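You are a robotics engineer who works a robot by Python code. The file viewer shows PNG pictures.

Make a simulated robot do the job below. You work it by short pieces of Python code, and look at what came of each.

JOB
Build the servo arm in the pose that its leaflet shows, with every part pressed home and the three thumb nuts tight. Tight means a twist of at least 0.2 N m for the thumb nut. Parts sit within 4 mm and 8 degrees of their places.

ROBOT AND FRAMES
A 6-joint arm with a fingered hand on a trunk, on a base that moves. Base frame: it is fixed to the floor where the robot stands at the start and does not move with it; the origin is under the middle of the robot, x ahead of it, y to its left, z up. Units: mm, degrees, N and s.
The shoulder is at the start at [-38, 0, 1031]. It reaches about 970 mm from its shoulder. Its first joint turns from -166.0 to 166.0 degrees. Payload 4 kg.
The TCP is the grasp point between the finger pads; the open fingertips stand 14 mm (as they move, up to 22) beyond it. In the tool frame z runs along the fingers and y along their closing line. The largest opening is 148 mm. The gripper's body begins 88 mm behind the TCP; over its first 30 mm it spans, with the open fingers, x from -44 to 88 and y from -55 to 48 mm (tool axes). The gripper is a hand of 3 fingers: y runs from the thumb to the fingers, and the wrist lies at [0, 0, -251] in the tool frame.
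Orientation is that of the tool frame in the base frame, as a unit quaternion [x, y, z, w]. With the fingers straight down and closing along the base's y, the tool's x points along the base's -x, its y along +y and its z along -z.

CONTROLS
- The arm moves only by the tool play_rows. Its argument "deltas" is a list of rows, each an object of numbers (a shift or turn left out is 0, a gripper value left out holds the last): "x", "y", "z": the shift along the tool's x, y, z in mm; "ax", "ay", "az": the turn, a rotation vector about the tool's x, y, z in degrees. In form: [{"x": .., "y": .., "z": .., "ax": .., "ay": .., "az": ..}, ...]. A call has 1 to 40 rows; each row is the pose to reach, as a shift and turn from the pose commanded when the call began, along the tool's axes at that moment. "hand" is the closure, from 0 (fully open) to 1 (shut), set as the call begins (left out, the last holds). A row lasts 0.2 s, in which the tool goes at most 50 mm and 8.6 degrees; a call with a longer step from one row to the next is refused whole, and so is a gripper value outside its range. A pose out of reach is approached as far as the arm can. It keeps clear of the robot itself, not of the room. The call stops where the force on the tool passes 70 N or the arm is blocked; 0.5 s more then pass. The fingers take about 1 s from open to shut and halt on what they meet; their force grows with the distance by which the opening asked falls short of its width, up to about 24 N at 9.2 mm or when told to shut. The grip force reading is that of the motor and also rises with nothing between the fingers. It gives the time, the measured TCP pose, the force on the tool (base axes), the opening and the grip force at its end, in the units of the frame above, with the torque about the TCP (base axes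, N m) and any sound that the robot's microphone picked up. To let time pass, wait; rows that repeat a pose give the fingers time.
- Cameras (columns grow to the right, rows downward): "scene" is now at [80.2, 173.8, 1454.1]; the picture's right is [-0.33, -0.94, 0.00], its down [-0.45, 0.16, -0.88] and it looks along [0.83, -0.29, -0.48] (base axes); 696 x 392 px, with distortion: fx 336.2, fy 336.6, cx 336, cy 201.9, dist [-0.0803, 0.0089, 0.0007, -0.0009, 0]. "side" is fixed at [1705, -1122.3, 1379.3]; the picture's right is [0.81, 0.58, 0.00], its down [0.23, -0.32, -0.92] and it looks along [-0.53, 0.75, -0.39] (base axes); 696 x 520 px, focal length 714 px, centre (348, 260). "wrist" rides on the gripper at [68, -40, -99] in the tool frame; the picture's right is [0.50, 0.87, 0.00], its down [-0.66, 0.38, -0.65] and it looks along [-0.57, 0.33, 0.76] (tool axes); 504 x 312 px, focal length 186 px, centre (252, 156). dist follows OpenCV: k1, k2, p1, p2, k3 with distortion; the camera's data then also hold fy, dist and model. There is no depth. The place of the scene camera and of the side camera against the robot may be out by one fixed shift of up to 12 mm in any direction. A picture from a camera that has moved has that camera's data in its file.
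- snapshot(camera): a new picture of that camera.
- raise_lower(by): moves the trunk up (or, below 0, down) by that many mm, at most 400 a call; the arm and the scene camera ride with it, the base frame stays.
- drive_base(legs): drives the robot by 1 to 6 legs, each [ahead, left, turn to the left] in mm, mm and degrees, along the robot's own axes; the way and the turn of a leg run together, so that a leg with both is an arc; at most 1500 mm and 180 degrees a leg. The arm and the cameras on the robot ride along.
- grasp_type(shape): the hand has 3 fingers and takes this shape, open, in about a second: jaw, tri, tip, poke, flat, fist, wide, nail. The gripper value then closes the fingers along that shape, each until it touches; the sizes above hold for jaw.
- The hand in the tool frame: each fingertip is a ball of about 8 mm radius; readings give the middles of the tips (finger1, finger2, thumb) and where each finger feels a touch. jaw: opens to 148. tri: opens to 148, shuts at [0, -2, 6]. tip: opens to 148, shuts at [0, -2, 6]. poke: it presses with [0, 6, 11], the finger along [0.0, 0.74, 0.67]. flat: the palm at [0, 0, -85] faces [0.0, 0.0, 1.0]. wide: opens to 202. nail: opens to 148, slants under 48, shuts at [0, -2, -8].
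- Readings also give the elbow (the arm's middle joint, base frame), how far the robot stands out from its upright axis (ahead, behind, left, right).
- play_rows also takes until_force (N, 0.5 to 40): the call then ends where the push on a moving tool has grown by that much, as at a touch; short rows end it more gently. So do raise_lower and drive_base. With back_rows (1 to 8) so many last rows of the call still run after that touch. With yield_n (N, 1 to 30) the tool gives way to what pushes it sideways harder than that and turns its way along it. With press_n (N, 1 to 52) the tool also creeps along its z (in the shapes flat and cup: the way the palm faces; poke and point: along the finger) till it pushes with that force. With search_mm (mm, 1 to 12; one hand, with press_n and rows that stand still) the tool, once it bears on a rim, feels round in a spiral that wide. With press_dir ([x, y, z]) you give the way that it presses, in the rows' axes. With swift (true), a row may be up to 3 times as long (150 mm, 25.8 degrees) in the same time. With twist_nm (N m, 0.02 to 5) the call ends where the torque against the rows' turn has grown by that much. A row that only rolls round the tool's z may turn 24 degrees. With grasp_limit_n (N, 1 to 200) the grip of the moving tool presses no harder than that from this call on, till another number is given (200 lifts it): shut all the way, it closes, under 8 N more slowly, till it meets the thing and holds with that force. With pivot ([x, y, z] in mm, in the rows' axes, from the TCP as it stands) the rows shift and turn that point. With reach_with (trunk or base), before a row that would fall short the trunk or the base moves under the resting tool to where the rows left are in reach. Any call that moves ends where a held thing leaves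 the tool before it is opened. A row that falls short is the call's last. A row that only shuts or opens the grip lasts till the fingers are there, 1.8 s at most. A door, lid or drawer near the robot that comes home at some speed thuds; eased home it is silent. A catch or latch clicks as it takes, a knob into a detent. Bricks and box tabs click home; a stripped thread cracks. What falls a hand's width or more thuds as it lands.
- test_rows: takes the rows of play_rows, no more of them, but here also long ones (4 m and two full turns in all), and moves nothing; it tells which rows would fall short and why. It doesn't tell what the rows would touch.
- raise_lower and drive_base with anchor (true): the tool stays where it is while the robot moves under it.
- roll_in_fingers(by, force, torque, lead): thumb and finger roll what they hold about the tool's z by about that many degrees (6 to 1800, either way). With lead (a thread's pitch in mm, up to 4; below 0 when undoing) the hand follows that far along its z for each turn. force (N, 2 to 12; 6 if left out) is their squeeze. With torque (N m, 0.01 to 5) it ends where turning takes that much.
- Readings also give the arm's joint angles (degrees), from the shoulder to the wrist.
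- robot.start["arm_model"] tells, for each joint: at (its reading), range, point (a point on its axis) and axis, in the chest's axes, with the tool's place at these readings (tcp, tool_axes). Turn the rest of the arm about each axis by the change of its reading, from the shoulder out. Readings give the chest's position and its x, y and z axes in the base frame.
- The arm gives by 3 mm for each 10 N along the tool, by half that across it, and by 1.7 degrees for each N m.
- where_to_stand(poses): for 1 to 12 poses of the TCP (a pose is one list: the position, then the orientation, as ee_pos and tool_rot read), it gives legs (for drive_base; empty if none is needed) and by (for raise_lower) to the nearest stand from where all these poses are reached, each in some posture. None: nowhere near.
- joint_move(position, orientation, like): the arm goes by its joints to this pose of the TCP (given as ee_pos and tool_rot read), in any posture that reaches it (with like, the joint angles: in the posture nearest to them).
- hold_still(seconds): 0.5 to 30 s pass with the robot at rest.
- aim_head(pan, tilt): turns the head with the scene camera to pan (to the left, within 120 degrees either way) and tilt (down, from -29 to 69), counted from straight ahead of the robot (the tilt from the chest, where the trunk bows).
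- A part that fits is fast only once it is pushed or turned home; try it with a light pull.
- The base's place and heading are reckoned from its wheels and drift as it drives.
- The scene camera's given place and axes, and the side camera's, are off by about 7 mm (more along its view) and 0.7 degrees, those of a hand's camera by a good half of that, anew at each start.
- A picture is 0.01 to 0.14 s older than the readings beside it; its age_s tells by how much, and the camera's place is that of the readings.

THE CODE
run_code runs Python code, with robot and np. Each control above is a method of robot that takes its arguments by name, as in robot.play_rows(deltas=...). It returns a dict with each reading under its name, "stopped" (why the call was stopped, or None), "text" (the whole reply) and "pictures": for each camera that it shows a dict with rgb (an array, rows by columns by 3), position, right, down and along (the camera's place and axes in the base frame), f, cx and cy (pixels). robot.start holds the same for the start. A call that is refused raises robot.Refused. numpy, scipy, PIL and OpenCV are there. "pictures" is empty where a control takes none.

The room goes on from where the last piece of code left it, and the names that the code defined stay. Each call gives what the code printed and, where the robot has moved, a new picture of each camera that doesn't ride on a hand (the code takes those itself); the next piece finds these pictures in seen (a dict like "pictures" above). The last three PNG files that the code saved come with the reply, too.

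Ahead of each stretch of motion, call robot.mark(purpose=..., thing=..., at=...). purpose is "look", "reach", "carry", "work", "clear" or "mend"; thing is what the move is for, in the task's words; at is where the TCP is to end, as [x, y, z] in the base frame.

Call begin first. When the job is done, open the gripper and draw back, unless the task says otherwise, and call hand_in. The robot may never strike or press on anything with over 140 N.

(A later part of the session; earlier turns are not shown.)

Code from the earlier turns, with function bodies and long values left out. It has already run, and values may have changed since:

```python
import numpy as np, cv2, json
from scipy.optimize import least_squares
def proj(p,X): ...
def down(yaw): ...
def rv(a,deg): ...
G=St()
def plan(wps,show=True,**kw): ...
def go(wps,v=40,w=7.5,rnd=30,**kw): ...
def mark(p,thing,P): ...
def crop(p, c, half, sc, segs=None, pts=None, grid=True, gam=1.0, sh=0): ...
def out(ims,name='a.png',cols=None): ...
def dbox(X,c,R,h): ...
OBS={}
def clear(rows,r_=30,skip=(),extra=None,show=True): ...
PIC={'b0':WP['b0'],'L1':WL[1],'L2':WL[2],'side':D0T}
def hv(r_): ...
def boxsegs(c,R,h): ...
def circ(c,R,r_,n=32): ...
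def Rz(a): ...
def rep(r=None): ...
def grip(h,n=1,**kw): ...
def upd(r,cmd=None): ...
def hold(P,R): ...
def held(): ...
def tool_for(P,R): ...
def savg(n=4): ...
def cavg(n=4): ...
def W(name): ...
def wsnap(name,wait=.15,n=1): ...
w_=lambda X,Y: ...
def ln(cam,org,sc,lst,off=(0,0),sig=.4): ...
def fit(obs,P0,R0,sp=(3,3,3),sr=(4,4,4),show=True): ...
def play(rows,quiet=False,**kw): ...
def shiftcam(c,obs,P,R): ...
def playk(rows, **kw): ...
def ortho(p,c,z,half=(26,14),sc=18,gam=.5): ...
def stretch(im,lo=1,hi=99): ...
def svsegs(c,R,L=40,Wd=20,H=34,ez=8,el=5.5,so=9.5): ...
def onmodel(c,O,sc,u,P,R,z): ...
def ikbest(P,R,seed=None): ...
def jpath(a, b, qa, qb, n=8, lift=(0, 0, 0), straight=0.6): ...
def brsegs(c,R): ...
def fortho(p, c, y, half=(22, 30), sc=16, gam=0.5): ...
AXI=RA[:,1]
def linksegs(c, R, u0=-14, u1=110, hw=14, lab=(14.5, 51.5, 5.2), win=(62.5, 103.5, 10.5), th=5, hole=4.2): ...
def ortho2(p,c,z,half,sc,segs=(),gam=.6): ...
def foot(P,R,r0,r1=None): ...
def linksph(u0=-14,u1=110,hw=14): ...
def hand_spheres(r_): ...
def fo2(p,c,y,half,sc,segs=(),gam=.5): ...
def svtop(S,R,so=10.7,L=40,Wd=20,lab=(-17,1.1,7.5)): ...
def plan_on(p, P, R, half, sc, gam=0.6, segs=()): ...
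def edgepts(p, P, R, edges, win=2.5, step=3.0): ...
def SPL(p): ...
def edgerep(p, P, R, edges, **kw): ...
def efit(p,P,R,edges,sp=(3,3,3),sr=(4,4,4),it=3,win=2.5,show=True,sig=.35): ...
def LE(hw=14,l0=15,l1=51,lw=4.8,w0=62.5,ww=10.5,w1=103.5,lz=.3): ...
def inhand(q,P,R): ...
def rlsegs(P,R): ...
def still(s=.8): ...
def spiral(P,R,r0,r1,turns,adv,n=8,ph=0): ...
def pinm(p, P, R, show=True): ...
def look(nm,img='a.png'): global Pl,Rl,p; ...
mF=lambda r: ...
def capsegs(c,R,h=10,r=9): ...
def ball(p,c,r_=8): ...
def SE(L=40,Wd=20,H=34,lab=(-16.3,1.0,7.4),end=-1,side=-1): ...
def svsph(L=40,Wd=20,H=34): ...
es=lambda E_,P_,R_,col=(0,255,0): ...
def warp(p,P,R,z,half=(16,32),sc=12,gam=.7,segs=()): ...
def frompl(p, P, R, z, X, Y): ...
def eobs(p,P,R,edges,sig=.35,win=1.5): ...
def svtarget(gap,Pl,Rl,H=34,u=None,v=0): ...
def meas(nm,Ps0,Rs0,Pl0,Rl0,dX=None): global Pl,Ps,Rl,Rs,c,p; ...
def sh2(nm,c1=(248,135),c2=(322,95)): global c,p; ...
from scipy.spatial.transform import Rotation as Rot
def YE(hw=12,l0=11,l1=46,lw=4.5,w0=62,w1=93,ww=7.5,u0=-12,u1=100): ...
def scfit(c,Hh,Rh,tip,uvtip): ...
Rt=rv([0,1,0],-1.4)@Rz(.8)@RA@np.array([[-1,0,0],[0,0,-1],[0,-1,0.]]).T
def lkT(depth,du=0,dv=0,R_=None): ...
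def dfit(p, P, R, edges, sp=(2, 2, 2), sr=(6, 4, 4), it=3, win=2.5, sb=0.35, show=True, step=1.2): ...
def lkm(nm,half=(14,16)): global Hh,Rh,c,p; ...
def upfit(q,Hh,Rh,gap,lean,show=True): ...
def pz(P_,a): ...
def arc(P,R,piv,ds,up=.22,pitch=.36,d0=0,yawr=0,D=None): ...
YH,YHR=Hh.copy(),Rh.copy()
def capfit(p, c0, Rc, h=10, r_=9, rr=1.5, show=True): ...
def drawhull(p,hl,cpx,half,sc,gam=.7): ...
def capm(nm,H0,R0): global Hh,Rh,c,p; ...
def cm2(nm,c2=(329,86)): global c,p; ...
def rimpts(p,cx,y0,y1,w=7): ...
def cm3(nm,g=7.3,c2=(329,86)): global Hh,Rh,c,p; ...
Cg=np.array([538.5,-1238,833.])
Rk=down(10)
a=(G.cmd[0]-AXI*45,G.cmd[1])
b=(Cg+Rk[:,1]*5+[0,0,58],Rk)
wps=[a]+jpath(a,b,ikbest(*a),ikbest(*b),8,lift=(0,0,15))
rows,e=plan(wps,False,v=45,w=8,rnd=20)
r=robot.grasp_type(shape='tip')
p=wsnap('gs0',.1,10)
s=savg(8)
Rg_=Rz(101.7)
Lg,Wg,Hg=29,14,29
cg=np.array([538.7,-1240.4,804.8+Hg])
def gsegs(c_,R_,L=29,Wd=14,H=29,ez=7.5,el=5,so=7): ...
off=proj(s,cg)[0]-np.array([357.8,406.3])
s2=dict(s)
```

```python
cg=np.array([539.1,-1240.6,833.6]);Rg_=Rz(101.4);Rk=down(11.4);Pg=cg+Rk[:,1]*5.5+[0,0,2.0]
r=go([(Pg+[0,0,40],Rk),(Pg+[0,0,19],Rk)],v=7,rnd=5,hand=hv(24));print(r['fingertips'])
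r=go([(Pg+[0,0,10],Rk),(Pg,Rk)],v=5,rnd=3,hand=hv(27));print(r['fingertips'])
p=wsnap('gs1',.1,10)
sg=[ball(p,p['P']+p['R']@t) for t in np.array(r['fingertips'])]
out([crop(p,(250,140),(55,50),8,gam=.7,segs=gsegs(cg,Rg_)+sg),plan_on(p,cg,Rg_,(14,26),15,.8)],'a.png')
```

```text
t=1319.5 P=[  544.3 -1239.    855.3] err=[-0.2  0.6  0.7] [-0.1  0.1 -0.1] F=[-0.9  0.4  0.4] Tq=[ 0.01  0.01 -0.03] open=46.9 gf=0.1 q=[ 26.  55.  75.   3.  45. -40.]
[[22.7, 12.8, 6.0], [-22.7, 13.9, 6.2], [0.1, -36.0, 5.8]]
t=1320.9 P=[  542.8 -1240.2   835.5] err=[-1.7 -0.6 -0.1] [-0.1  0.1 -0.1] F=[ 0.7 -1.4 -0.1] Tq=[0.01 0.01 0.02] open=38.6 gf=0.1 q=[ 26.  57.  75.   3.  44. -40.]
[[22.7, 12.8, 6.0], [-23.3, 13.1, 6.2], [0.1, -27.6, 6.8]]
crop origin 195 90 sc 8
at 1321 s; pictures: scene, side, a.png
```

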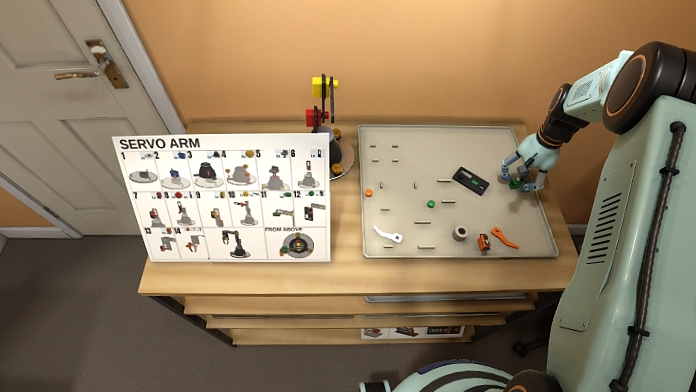

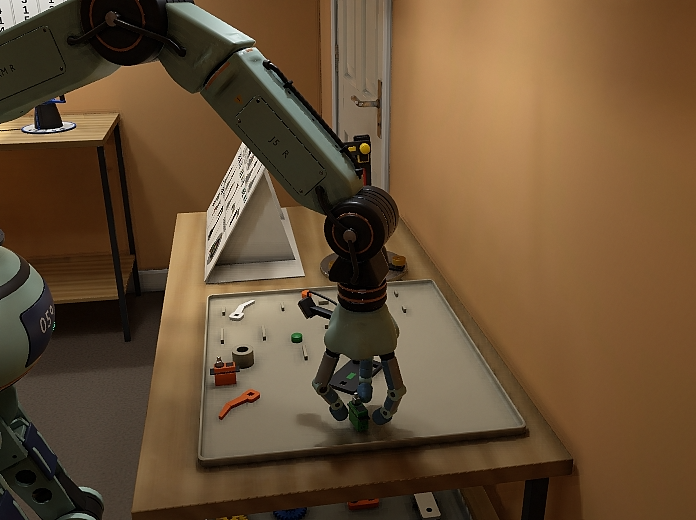

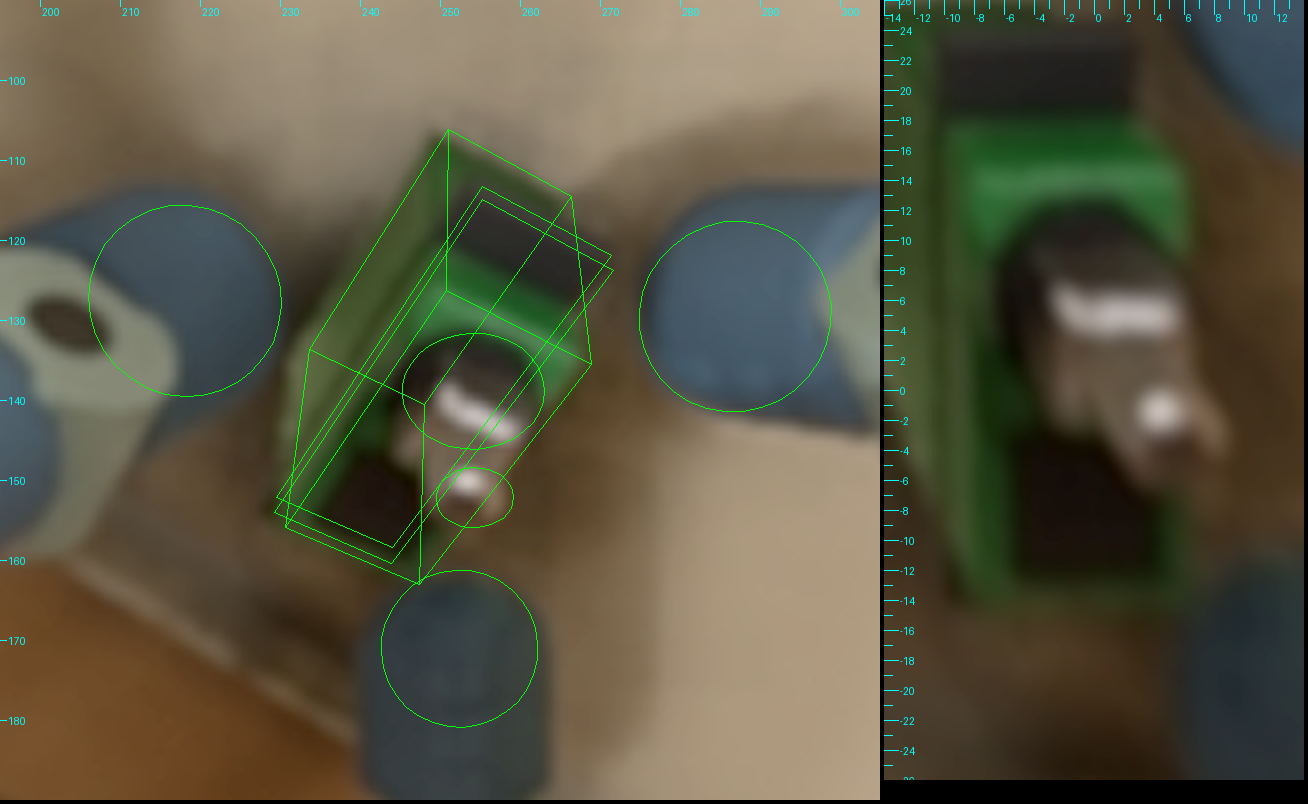

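```python
r=grip(1.0,1,grasp_limit_n=7)
p=wsnap('gs2',.1,10)
cg2=cg+Rg_[:,1]*1.3
sg=[ball(p,p['P']+p['R']@t) for t in np.array(r['fingertips'])]
out([crop(p,(250,140),(45,45),10,gam=.6,segs=gsegs(cg2,Rg_)[:2]+sg),plan_on(p,cg2,Rg_,(14,26),17,.6),plan_on(p,cg2-[0,0,29],Rg_,(14,26),17,.6)],'a.png')
```

```text
t=1322.4 P=[  542.8 -1240.2   835.6] err=[-0.8 -0.3  0. ] [-0.   0.1 -0. ] F=[ 0.8 -0.4 -0.5] Tq=[0.06 0.01 0.  ] open=19.8 gf=6.6 q=[ 26.  57.  75.   3.  44. -40.] | mean force: [0.13, 0.05, -0.21] | touch: [[9.6, 1.6, 5.0], [-11.5, 1.8, 4.3], [0.0, -12.7, 5.2]]
  tips [[10.0, 7.3, 4.0], [-10.8, 7.6, 3.8], [0.3, -18.4, 5.6]]
crop origin 205 95 sc 10
at 1322 s; pictures: scene, side, a.png
```

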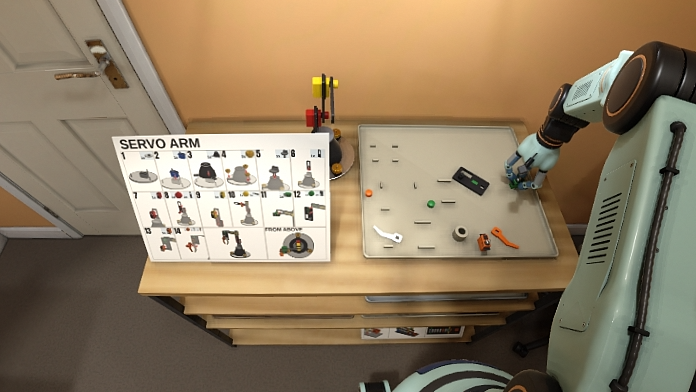

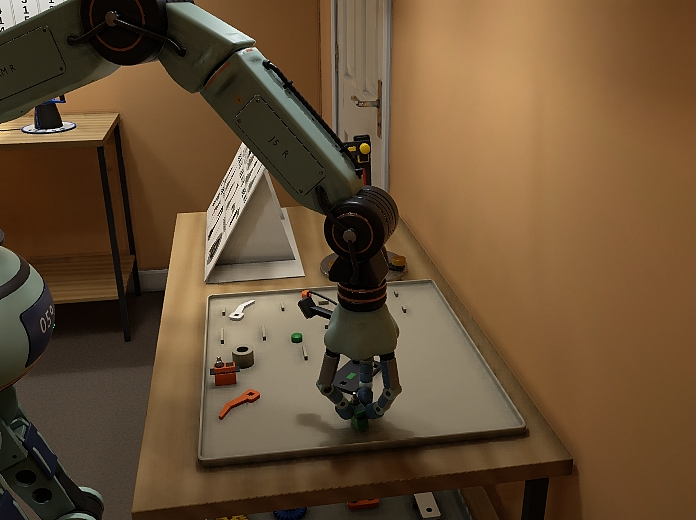

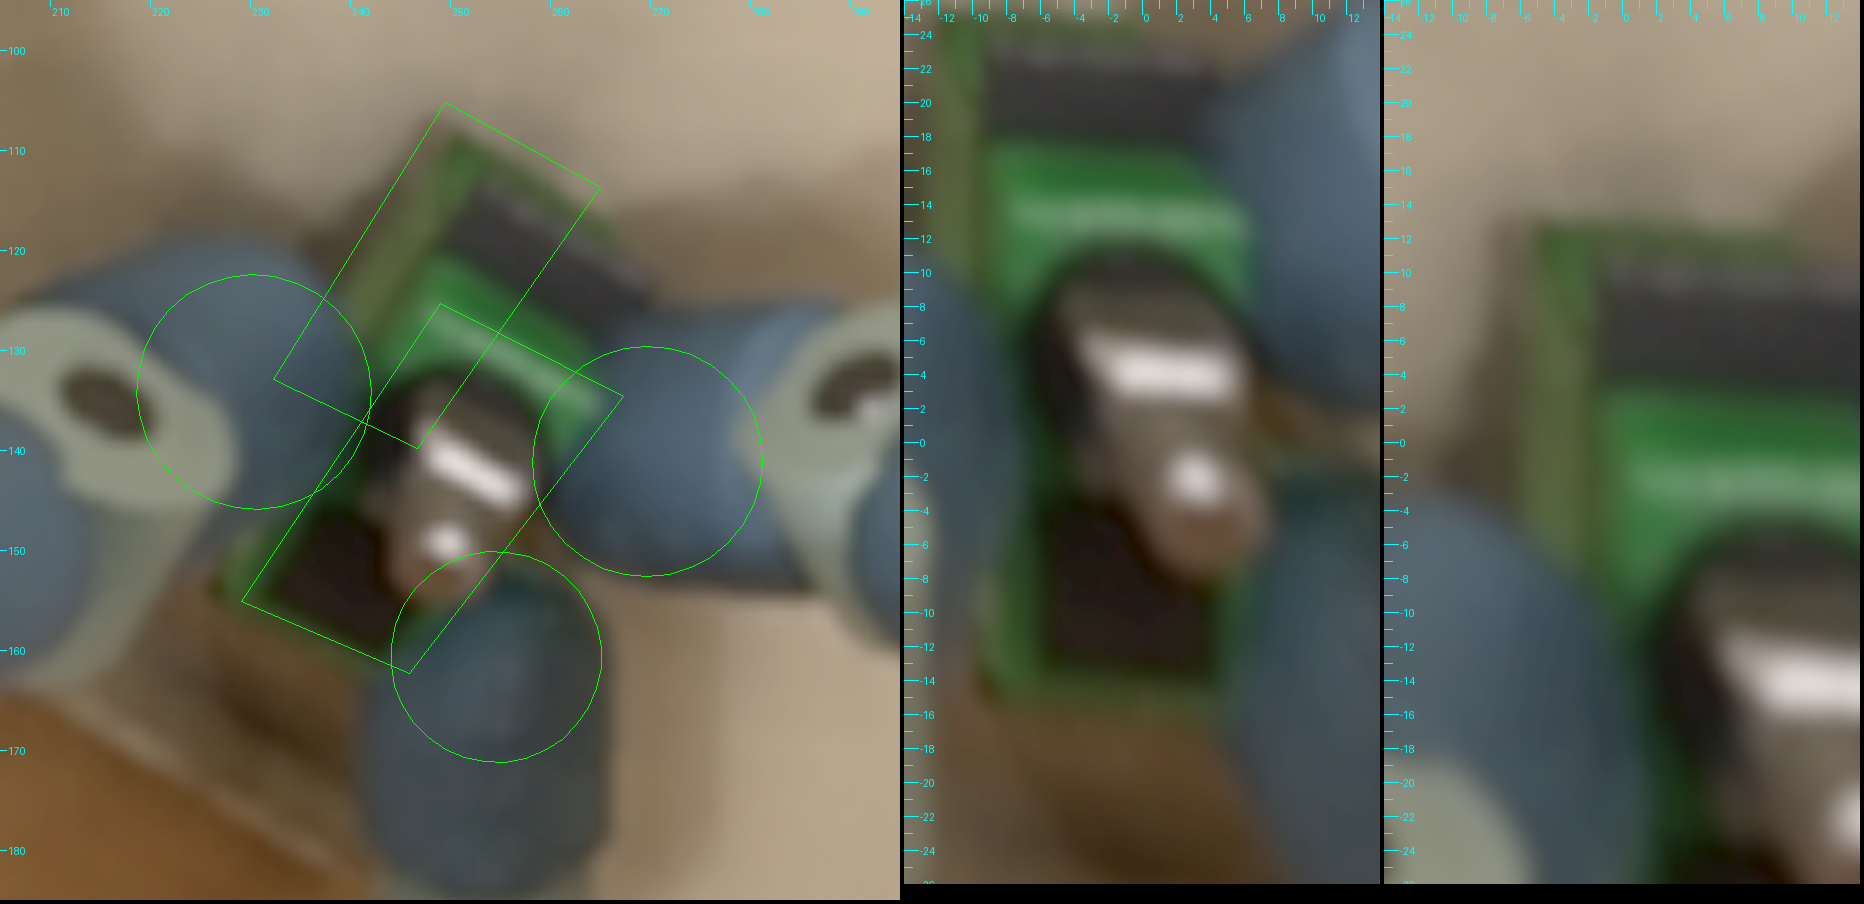

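```python
q=W('gs1');cg1=cg+Rg_[:,1]*1.15
EG=[((19.5,-4.5,-9.2),(19.5,4.5,-9.2),'earout'),((14.5,-3,-7),(14.5,5,-7),'earin'),((14.5,-5,-29),(14.5,5,-29),'botend'),((12,7,-29),(0,7,-29),'botside'),
    ((-12.5,-2,.3),(-12.5,3.5,.3),'lab0'),((-11,5,.3),(-5,5,.3),'lab+'),((-11,-5,.3),(-8,-5,.3),'lab-'),((-3,2,.3),(-3,4,.3),'lab1'),((15.5,6.5,-9.2),(18.5,6.5,-9.2),'ear+'),((15.5,-6.5,-7),(18.5,-6.5,-7),'ear-'),((-14.5,-4,-.5),(-14.5,4,-.5),'topend'),((-2,-7,-.5),(12,-7,-.5),'topside')]
edgerep(q,cg1,Rg_,EG,step=1,win=2)
out([crop(q,(250,135),(28,32),14,gam=.6,segs=es(EG,cg1,Rg_)),crop(q,(250,135),(28,32),14,gam=.6)],'a.png')
```

```text
earout 18.78(0.67,9) | earin 14.16(0.08,12) | botend 14.34(0.12,13) | botside 7.00(0.13,15) | lab0 -13.11(0.14,8) | lab+ 5.00(0.07,3) | lab- -6.19(0.13,3) | lab1 -1.81(0.04,3) | ear+ 7.05(0.08,5) | ear- -6.95(0.03,5) | topend -13.65(0.35,11) | topside -7.18(0.57,16)
crop origin 222 103 sc 14
crop origin 222 103 sc 14
at 1322 s; pictures: a.png
```

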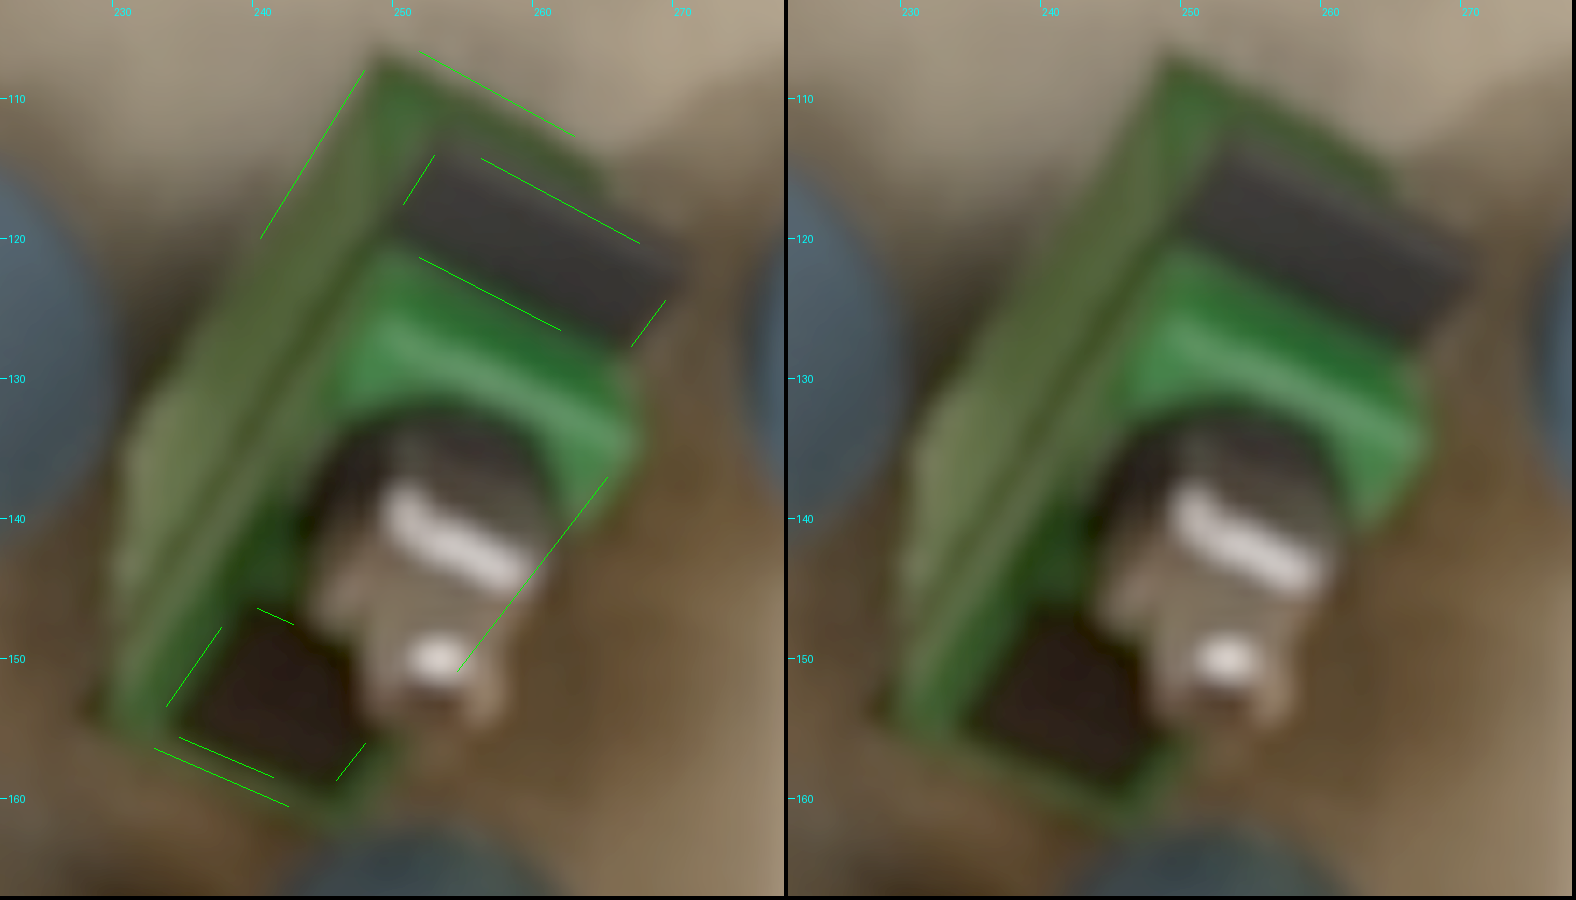

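```python
EG=[((14.16,-3,-7),(14.16,5,-7),'earin'),((14.34,-5,-29),(14.34,5,-29),'botend'),((12,7,-29),(2,7,-29),'botside'),
    ((-13.1,-2,.3),(-13.1,3.5,.3),'lab0'),((-11.5,5,.3),(-7,5,.3),'lab+'),((15.5,7.05,-9.2),(18,7.05,-9.2),'ear+'),((19,-4.5,-9.2),(19,4.5,-9.2),'earout')]
Ps,Rs=dfit(p,cg1+[0,0,0],rv(Rg_[:,0],-3.5)@Rg_,EG[:6],sp=(2,2,.7),sr=(5,3,3),sb=.2,win=2.5);hold(Ps,Rs)
print(G.hP.round(1),np.degrees(Rot.from_matrix(Rg_.T@Rs).as_rotvec()).round(1))
Wg=YH+YHR@[79.6,0,0];print(Wg)
mark('carry','green servo',Wg+YHR[:,2]*10)
P,R=G.cmd
r=play([(P+[0,0,d],R) for d in (4,12,24,38,50,56)]);print(r['fingertips'])
p=wsnap('gs3',.1,10)
Ps,Rs=dfit(p,*held(),EG[:6],sp=(2,2,.7),sr=(5,3,3),sb=.2,win=3);hold(Ps,Rs)
print(G.hP.round(1),np.degrees(Rot.from_matrix(Rg_.T@Rs).as_rotvec()).round(1))
s=savg(6)
out([crop(p,(250,135),(28,32),14,gam=.6,segs=es(EG,Ps,Rs)),crop(s,Ps-[0,0,12],(25,25),16,gam=.7,segs=gsegs(Ps,Rs)[:6])],'a.png')
```

```text
dfit d [-0.66  1.5   0.42 -2.46  0.71 -1.19] +- [0.37 0.19 0.61 0.53 0.58 0.47] rms 0.19 {'botend': (0.02, 11), 'botside': (-0.0, 8), 'ear+': (0.01, 3), 'earin': (0.04, 10), 'lab+': (-0.02, 2), 'lab0': (-0.1, 2)}
[-0.4 -6.4  1.7] [-6.   0.7 -1.2]
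[ 571.84 -755.88 1048.69]
t=1324.1 P=[  544.9 -1239.9   891.9] err=[1.7 0.1 0.3] [ 0.  -0.1 -0. ] F=[ 0.9  0.3 -0.5] Tq=[ 0.02  0.04 -0.03] open=18.8 gf=6.5 q=[ 26.  52.  76.   3.  48. -40.] | touch: [[8.6, 2.1, 5.1], [-8.2, 0.8, 3.4], [-0.4, -13.5, 5.7]]
[[7.6, 8.1, 4.0], [-10.2, 7.0, 2.3], [0.3, -18.4, 5.6]]
dfit d [ 1.48  1.04  3.7  -0.24  1.57 -1.15] +- [0.8  0.32 1.57 0.49 0.7  0.42] rms 0.09 {'botend': (0.05, 11), 'botside': (-0.01, 11), 'ear+': (-0.01, 3), 'earin': (0.14, 10), 'lab+': (-0.01, 5), 'lab0': (-0.37, 7)}
[ 1.2 -7.8 -1.9] [-6.3  2.2 -2.5]
crop origin 222 103 sc 14
crop origin 330 349 sc 16
at 1324 s; pictures: scene, side, a.png
```

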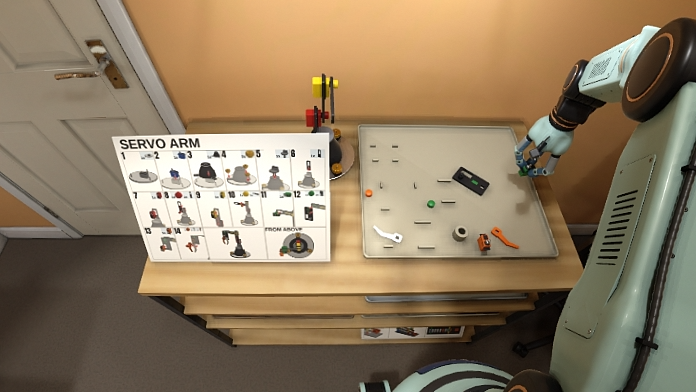

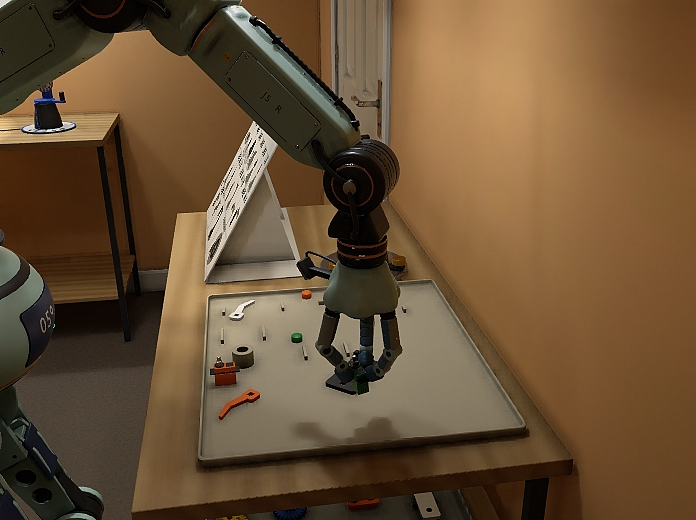

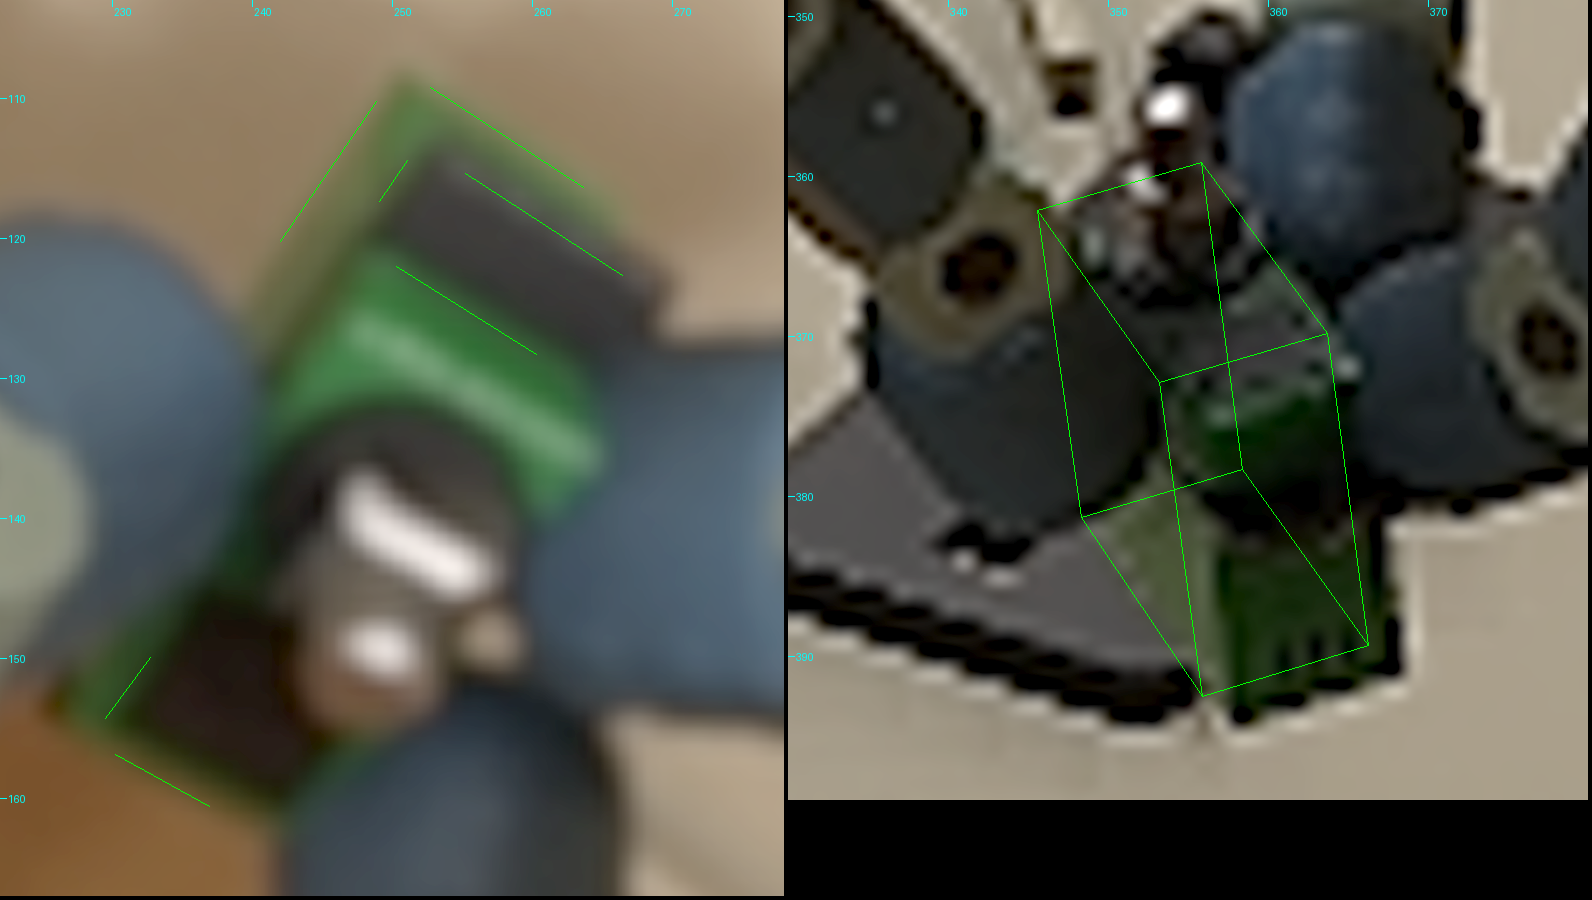

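```python
Ps,Rs=dfit(p,G.P+G.R@[-.3,-6.7,1.4],Rs,[EG[k] for k in (0,1,2,5)],sp=(1,1,.2),sr=(5,3,3),sb=.2,win=2);hold(Ps,Rs)
print(G.hP.round(1),np.degrees(Rot.from_matrix(Rg_.T@Rs).as_rotvec()).round(1))
OBS.pop('gsv',None);OBS['ycap']=lambda X:dbox(X,YH+YHR[:,2]*5,YHR,np.array([9,9,5.]))
Tpre=tool_for(Wg+YHR[:,2]*(29+13),YHR);print(Tpre[0],ikbest(*Tpre).round())
a=(G.cmd[0]+[0,10,15],G.cmd[1]);b=(Tpre[0]-AXI*45,Tpre[1])
wps=[a]+jpath(a,b,ikbest(*a),ikbest(*b),8,lift=(0,0,10))+[Tpre]
rows,e=plan(wps,False,v=35,w=7.5,rnd=20);clear(rows,18,extra=svsph(29,14,29))
r=go(wps,v=35,w=7.5,rnd=20);print(r['fingertips'])
p=wsnap('gs4',.2,10);c=cavg(6)
Ps,Rs=held()
yls=lambda H_,R_:[(x[0] if isinstance(x,tuple) else x,(255,0,255)) for x in linksegs(H_,R_,u0=-12.3,u1=102.3,hw=12.3,lab=(15.5,49.2,4),win=(64.7,94.6,7.5))]
out([crop(p,(245,135),(60,55),8,segs=gsegs(Ps,Rs)[:6]+yls(YH,YHR),gam=.6),crop(c,(340,108),(20,25),16,gam=.7)],'a.png')
```

```text
dfit d [-0.09  0.2   0.    0.21 -0.49 -0.09] +- [0.18 0.26 0.2  0.62 0.56 0.53] rms 0.09 {'botend': (0.0, 11), 'botside': (-0.01, 10), 'ear+': (-0.01, 3), 'earin': (-0.01, 10)}
[-0.4 -6.9  1.4] [-6.1  1.7 -2.5]
[ 571.17 -798.51 1056.04] [   8.   54.    0.   83.   78.   92. -146.]
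n 20 maxerr 0.02 qmin [   8.   49.   74.    3.   49. -146.] qmax [ 25.  55.  83.  78.  94. -39.] end [   8.   54.   83.   78.   92. -146.] maxstep [3. 1. 2. 5. 5. 7.]
{'leaflet': (57.2, 19, 9), 'yl': (14.0, 19, 43), 'ycap': (53.9, 19, 19)}
t=1328.5 P=[ 570.1 -798.8 1054.7] err=[-1.  -0.3 -1.3] [-0.1  0.  -0. ] F=[ 0.5 -0.4 -0.1] Tq=[0.04 0.02 0.  ] open=19.8 gf=7.1 q=[   8.   54.   82.   78.   92. -146.] | touch: [[8.2, 0.9, 4.8], [-10.0, 0.5, 4.8], [0.3, -13.7, 5.0]]
[[9.4, 6.6, 4.4], [-10.2, 7.0, 2.3], [0.3, -18.4, 5.6]]
crop origin 185 80 sc 8
crop origin 320 83 sc 16
at 1329 s; pictures: scene, side, a.png
```

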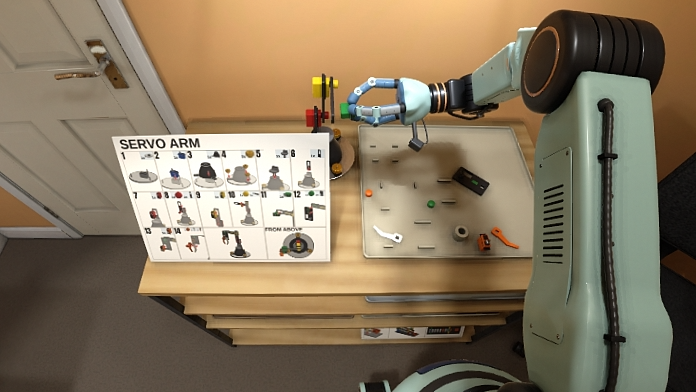

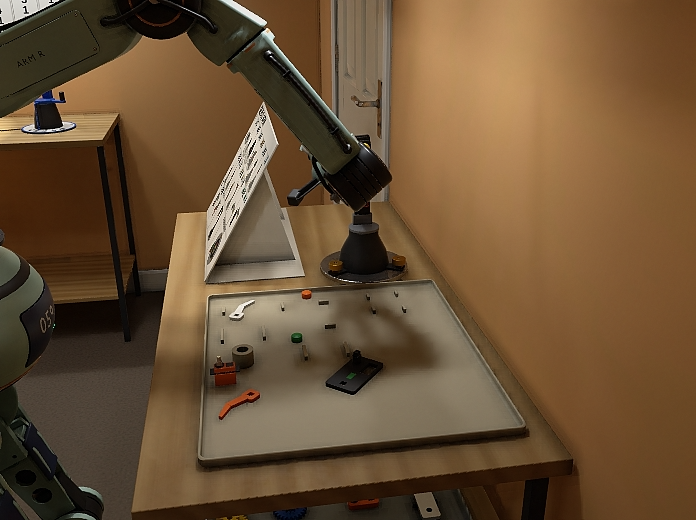

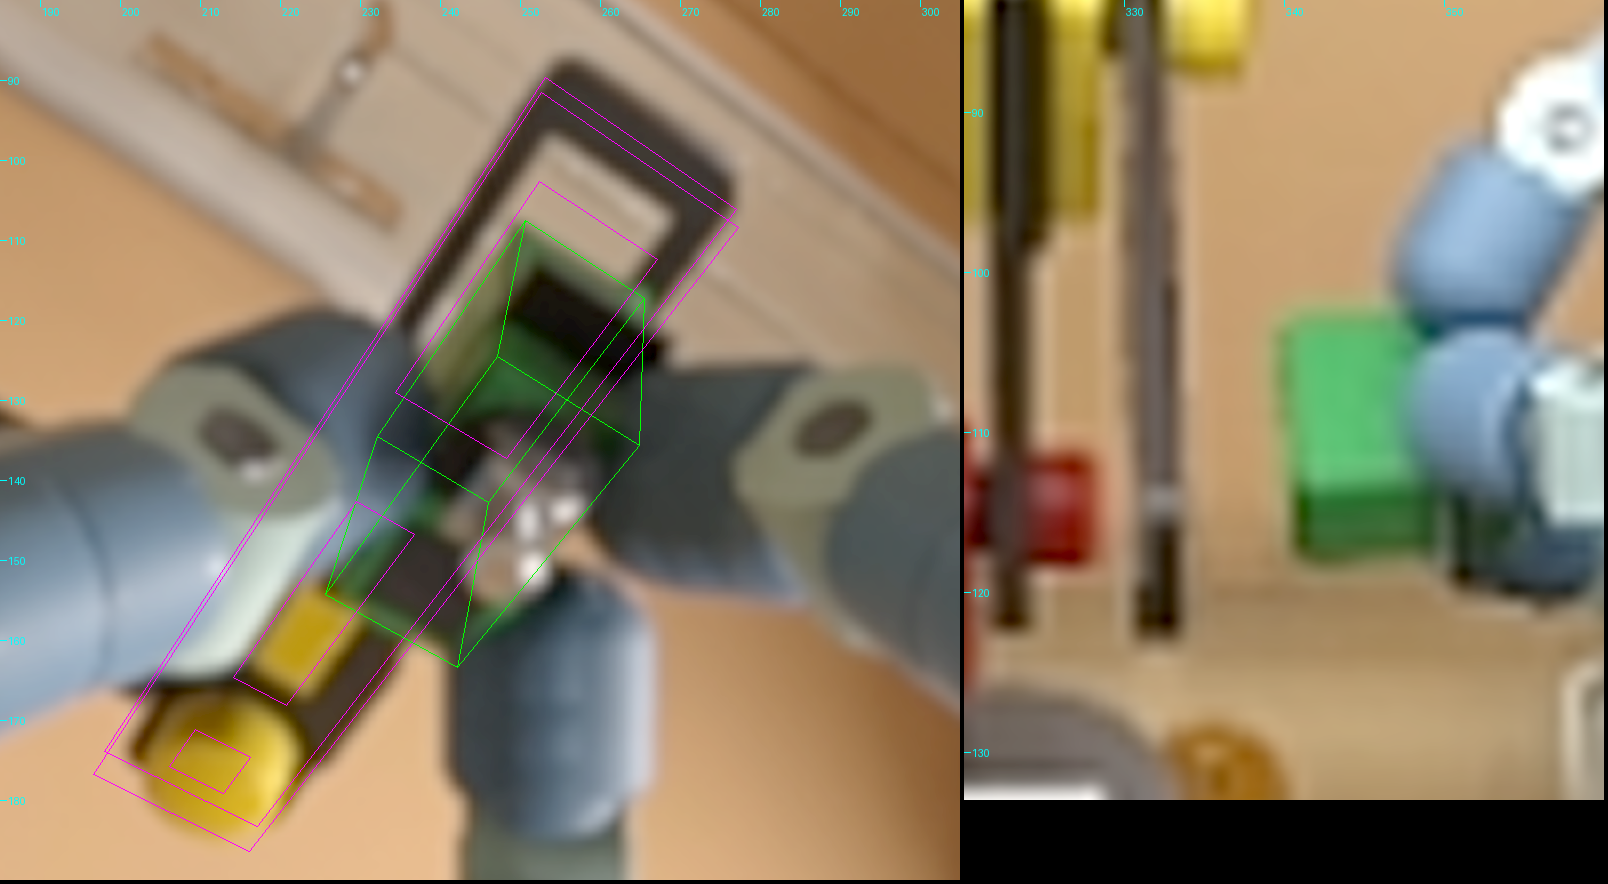

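```python
EW=[((102.2,-8,-5),(102.2,8,-5),'u1b'),((94.5,-5,0),(94.5,5,0),'w1'),((70,12.3,-5),(98,12.3,-5),'s+b'),((78,-12.3,0),(98,-12.3,0),'s-'),((0,-12.3,0),(25,-12.3,0),'s-'),((80,7.6,0),(92,7.6,0),'w+'),((86,-7.6,-5),(92,-7.6,-5),'w-b'),((15.5,-2.8,.6),(15.5,1,.6),'lab0'),((17.5,-3.95,.6),(28,-3.95,.6),'lab-'),((20,3.95,.6),(28,3.95,.6),'lab+')]
H_,R_=efit(p,YH+YHR[:,0]*4,YHR,EW,sp=(3,1,3),sr=(1,1,1),win=3);H_,R_=dfit(p,H_,R_,EW,sp=(2,2,.7),sr=(1,1,2));print(H_.round(1),np.degrees(Rot.from_matrix(R_@Rt.T).as_rotvec()).round(1))
Ps,Rs=dfit(p,*held(),[EG[k] for k in (0,1,2,5,6)],sp=(1,1,.3),sr=(4,3,3),sb=.25,win=2)
def relsv(): print('in hand',(G.R.T@(Ps-G.P)).round(2),'servo vs link (link axes)',np.degrees(Rot.from_matrix(R_.T@Rs).as_rotvec()).round(2),'bottom in link frame',(R_.T@(Ps-Rs[:,2]*29-H_)).round(2))
relsv()
off=np.array([332,114.5])-proj(c,H_+R_@[102.2,-12.3,-2.5])[0];c2=dict(c);c2['cx']+=off[0];c2['cy']+=off[1]
out([crop(p,(245,130),(45,52),9,segs=es(EG,Ps,Rs)+es(EW,H_,R_,(255,0,255)),gam=.6),crop(c2,(340,108),(14,18),25,gam=.8,segs=gsegs(Ps,Rs)[:6]+yls(H_,R_)[::4])],'a.png')
```

```text
efit P [ 646.96 -755.66 1052.62] d [-0.44 -0.2   1.33  3.45 -1.54 -0.19] +- [0.23 0.47 0.23 1.66 0.17 0.49] rms 0.31 50
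dfit d [-0.65  0.1  -0.14 -0.2   1.72 -0.21] +- [0.43 0.25 0.59 0.91 0.94 0.19] rms 0.27 {'lab+': (-0.0, 0), 'lab-': (-0.02, 7), 'lab0': (0.18, 4), 's+b': (-0.12, 26), 's-': (0.34, 33), 'u1b': (0.05, 16), 'w+': (-0.38, 12), 'w-b': (0.17, 6), 'w1': (-0.19, 10)}
[ 647.6 -755.5 1052.6] [ 3.3 -1.8 -3.3]
dfit d [ 0.22 -0.06  0.01  1.22 -0.19  1.86] +- [0.46 0.44 0.3  1.04 1.18 0.66] rms 0.26 {'botend': (-0.02, 11), 'botside': (-0.04, 3), 'ear+': (-0.04, 2), 'earin': (-0.45, 9), 'earout': (1.26, 6)}
in hand [-0.16 -6.84  1.41] servo vs link (link axes) [ 4.89 -2.25  0.56] bottom in link frame [76.76  0.48 16.04]
crop origin 200 78 sc 9
crop origin 326 90 sc 25
at 1329 s; pictures: a.png
```

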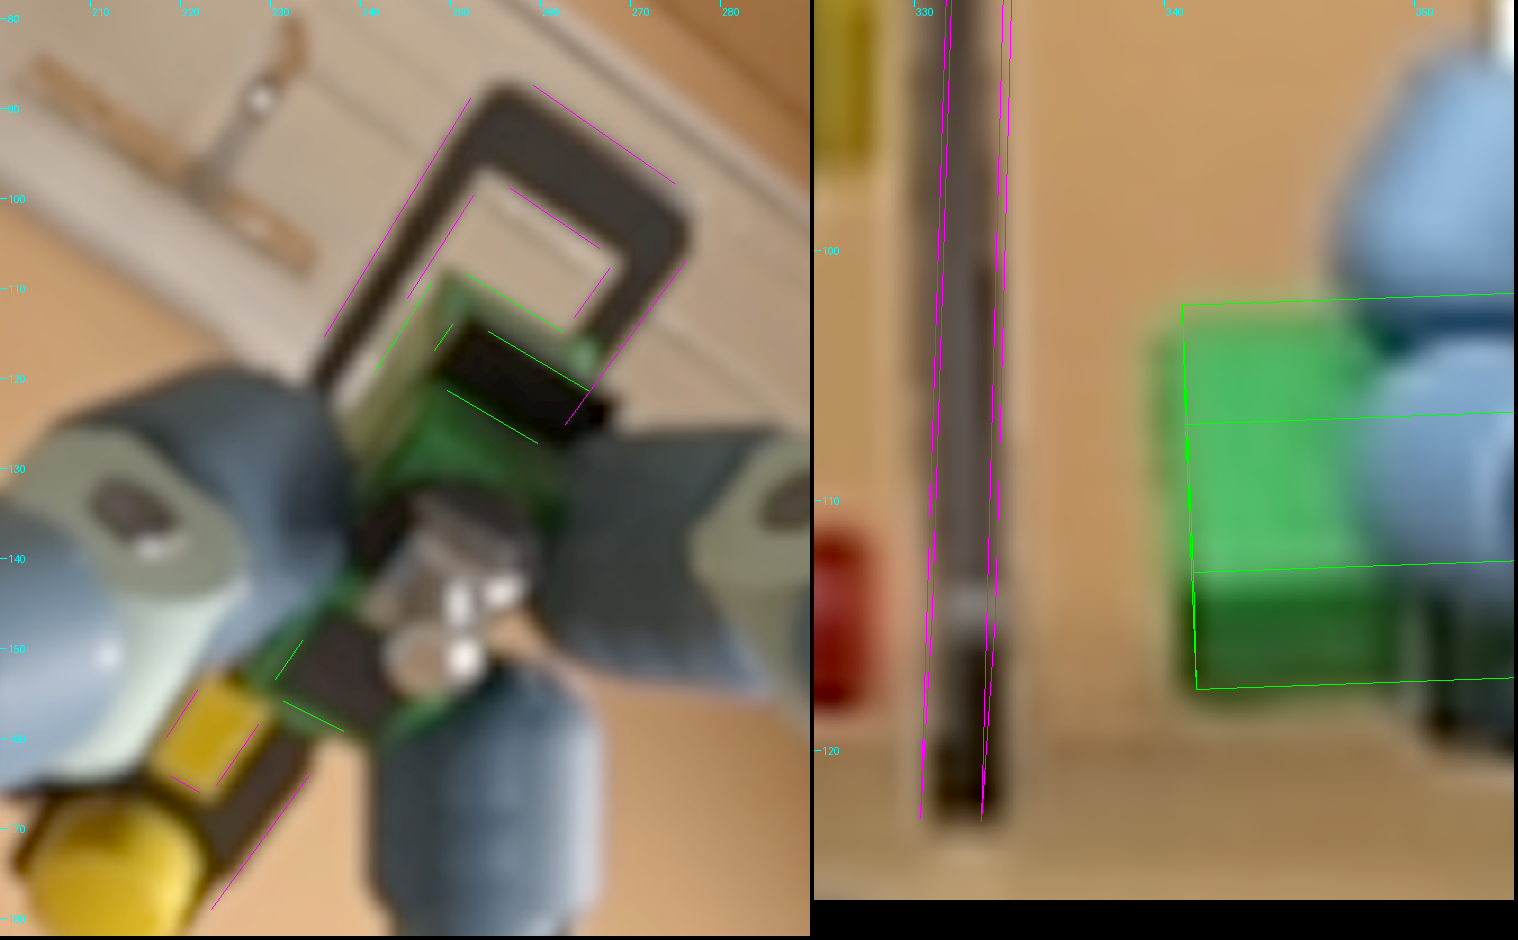

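```python
def jfit(bodies,views,off0,it=3,sb=.3,show=True,win0=2.2):
    # bodies: [(P,R,sp,sr)]; views: [(cam,is_scene,body,edges)]; the scene camera gets one free pixel offset
    B0=[(np.array(b[0],float),b[1]) for b in bodies];B=list(B0);off=np.array(off0,float);nb=len(B)
    tags=sorted({(i,e[2]) for i,v in enumerate(views) for e in v[3]})
    sig=np.concatenate([np.r_[b[2],b[3]] for b in bodies]+[[3,3],np.full(len(tags),sb)]);x=np.zeros(len(sig))
    def pr(x): return [(P+R@x[6*i:6*i+3],R@cv2.Rodrigues(np.radians(x[6*i+3:6*i+6]))[0]) for i,(P,R) in enumerate(B0)],np.array(off0)+x[6*nb:6*nb+2]
    for k in range(it):
        D=[]
        for i,(cam,sc_,b,ed) in enumerate(views):
            cm=cam
            if sc_:
                cm=dict(cam);cm['cx']=cam['cx']+off[0];cm['cy']=cam['cy']+off[1]
            E_=edgepts(cm,*B[b],ed,win=(1.4 if sc_ else win0) if k==0 else (1.1 if sc_ else 1.5),step=1.2)
            D.append((np.array([ed[j][0] for j,u,g in E_],float),np.array([ed[j][1] for j,u,g in E_],float),np.array([u for j,u,g in E_]),np.array([tags.index((i,ed[j][2])) for j,u,g in E_],int)))
        def res(x):
            Bx,of=pr(x);o=[]
            for (cam,sc_,b,ed),(M0,M1,U,ti) in zip(views,D):
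                if len(U)==0: continue
                P,R=Bx[b];a=proj(cam,P+M0@R.T)+of*sc_;e=proj(cam,P+M1@R.T)+of*sc_;d=(e-a)/np.linalg.norm(e-a,axis=1)[:,None]
                o.append((d[:,0]*(U[:,1]-a[:,1])-d[:,1]*(U[:,0]-a[:,0])-x[6*nb+2:][ti])/.22)
            return np.concatenate(o+[x/sig])
        f=least_squares(res,x,loss='soft_l1',f_scale=1);x=f.x;B,off=pr(x)
    if show:
        sd=np.sqrt(np.diag(np.linalg.inv(f.jac.T@f.jac)));n=np.bincount(np.concatenate([d[3] for d in D]),minlength=len(tags))
        for i in range(nb):print(' body',i,x[6*i:6*i+6].round(1),'+-',sd[6*i:6*i+6].round(1))
        print(' off',off.round(2),' '.join('%s:%.1f(%d)'%(t[1],b,m) for t,b,m in zip(tags,x[6*nb+2:],n)))
    return B,off
def offc(c,off):
    c2=dict(c);c2['cx']=c['cx']+off[0];c2['cy']=c['cy']+off[1];return c2
ELS=[((30,-12.3,0),(100,-12.3,0),'Sf'),((45,-12.3,-5),(100,-12.3,-5),'Sb'),((102.2,-8,0),(102.2,10,0),'Sef'),((102.2,-8,-5),(102.2,10,-5),'Seb'),((102.2,12.3,-1.5),(102.2,12.3,-3.5),'Send')]
EGS=[((-12,-7,-29),(12,-7,-29),'Grear'),((14.5,-5,-29),(14.5,5,-29),'Grear2'),((-14.5,-7,-27),(-14.5,-7,-15),'Gfar'),((14.5,7,-27),(14.5,7,-12),'Gnear'),((14.5,-7,-27),(14.5,-7,-15),'Gmid')]
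EGW=[EG[k] for k in (0,1,2,5)]+[((-13.1,-2,.3),(-13.1,2,.3),'lab0'),((-10.5,5,.3),(-6,5,.3),'lab+')]
R0l=rv([0,1,0],-1.5)@Rz(-.7)@Rt
B,off=jfit([(H_,R0l,(3,3,2),(1.5,2,2)),(Ps,Rs,(1,1,.5),(4,4,3))],[(p,0,0,EW),(p,0,1,EGW[:4]),(c,1,0,ELS),(c,1,1,EGS)],off+[-.3,.3])
(H_,R_),(Ps,Rs)=B;relsv();print(H_.round(1),np.degrees(Rot.from_matrix(R_@Rt.T).as_rotvec()).round(1))
out([crop(p,(245,130),(45,52),9,segs=es(EG,Ps,Rs)+es(EW,H_,R_,(255,0,255)),gam=.6),crop(offc(c,off),(340,108),(14,18),25,gam=.8,segs=es(EGS,Ps,Rs,(255,0,0))+es(ELS,H_,R_,(255,0,255)))],'a.png')
```

```text
body 0 [ 0.6 -0.2 -0.2 -1.9  0.9  0.8] +- [0.3 0.2 0.6 1.  0.3 0.1]
 body 1 [-0.3  0.8  0.1  1.8 -0.8 -1. ] +- [0.3 0.3 0.5 0.8 0.7 0.6]
 off [-0.65 -6.05] lab+:-0.0(0) lab-:-0.2(7) lab0:-0.1(4) s+b:0.2(27) s-:0.2(32) u1b:-0.0(17) w+:-0.3(12) w-b:0.1(6) w1:0.0(11) botend:0.0(11) botside:0.1(10) ear+:0.0(1) earin:-0.0(8) Sb:0.5(4) Seb:0.3(5) Sef:-0.3(5) Send:-0.0(2) Sf:-0.2(22) Gfar:-0.3(5) Gmid:-0.1(5) Gnear:0.3(7) Grear:0.1(8) Grear2:-0.2(3)
in hand [-0.47 -7.61  1.41] servo vs link (link axes) [ 5.43 -1.17 -0.86] bottom in link frame [76.67  2.26 13.93]
[ 647.  -755.4 1052.8] [ 1.9 -2.2 -1.6]
crop origin 200 78 sc 9
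crop origin 326 90 sc 25
at 1329 s; pictures: a.png
```

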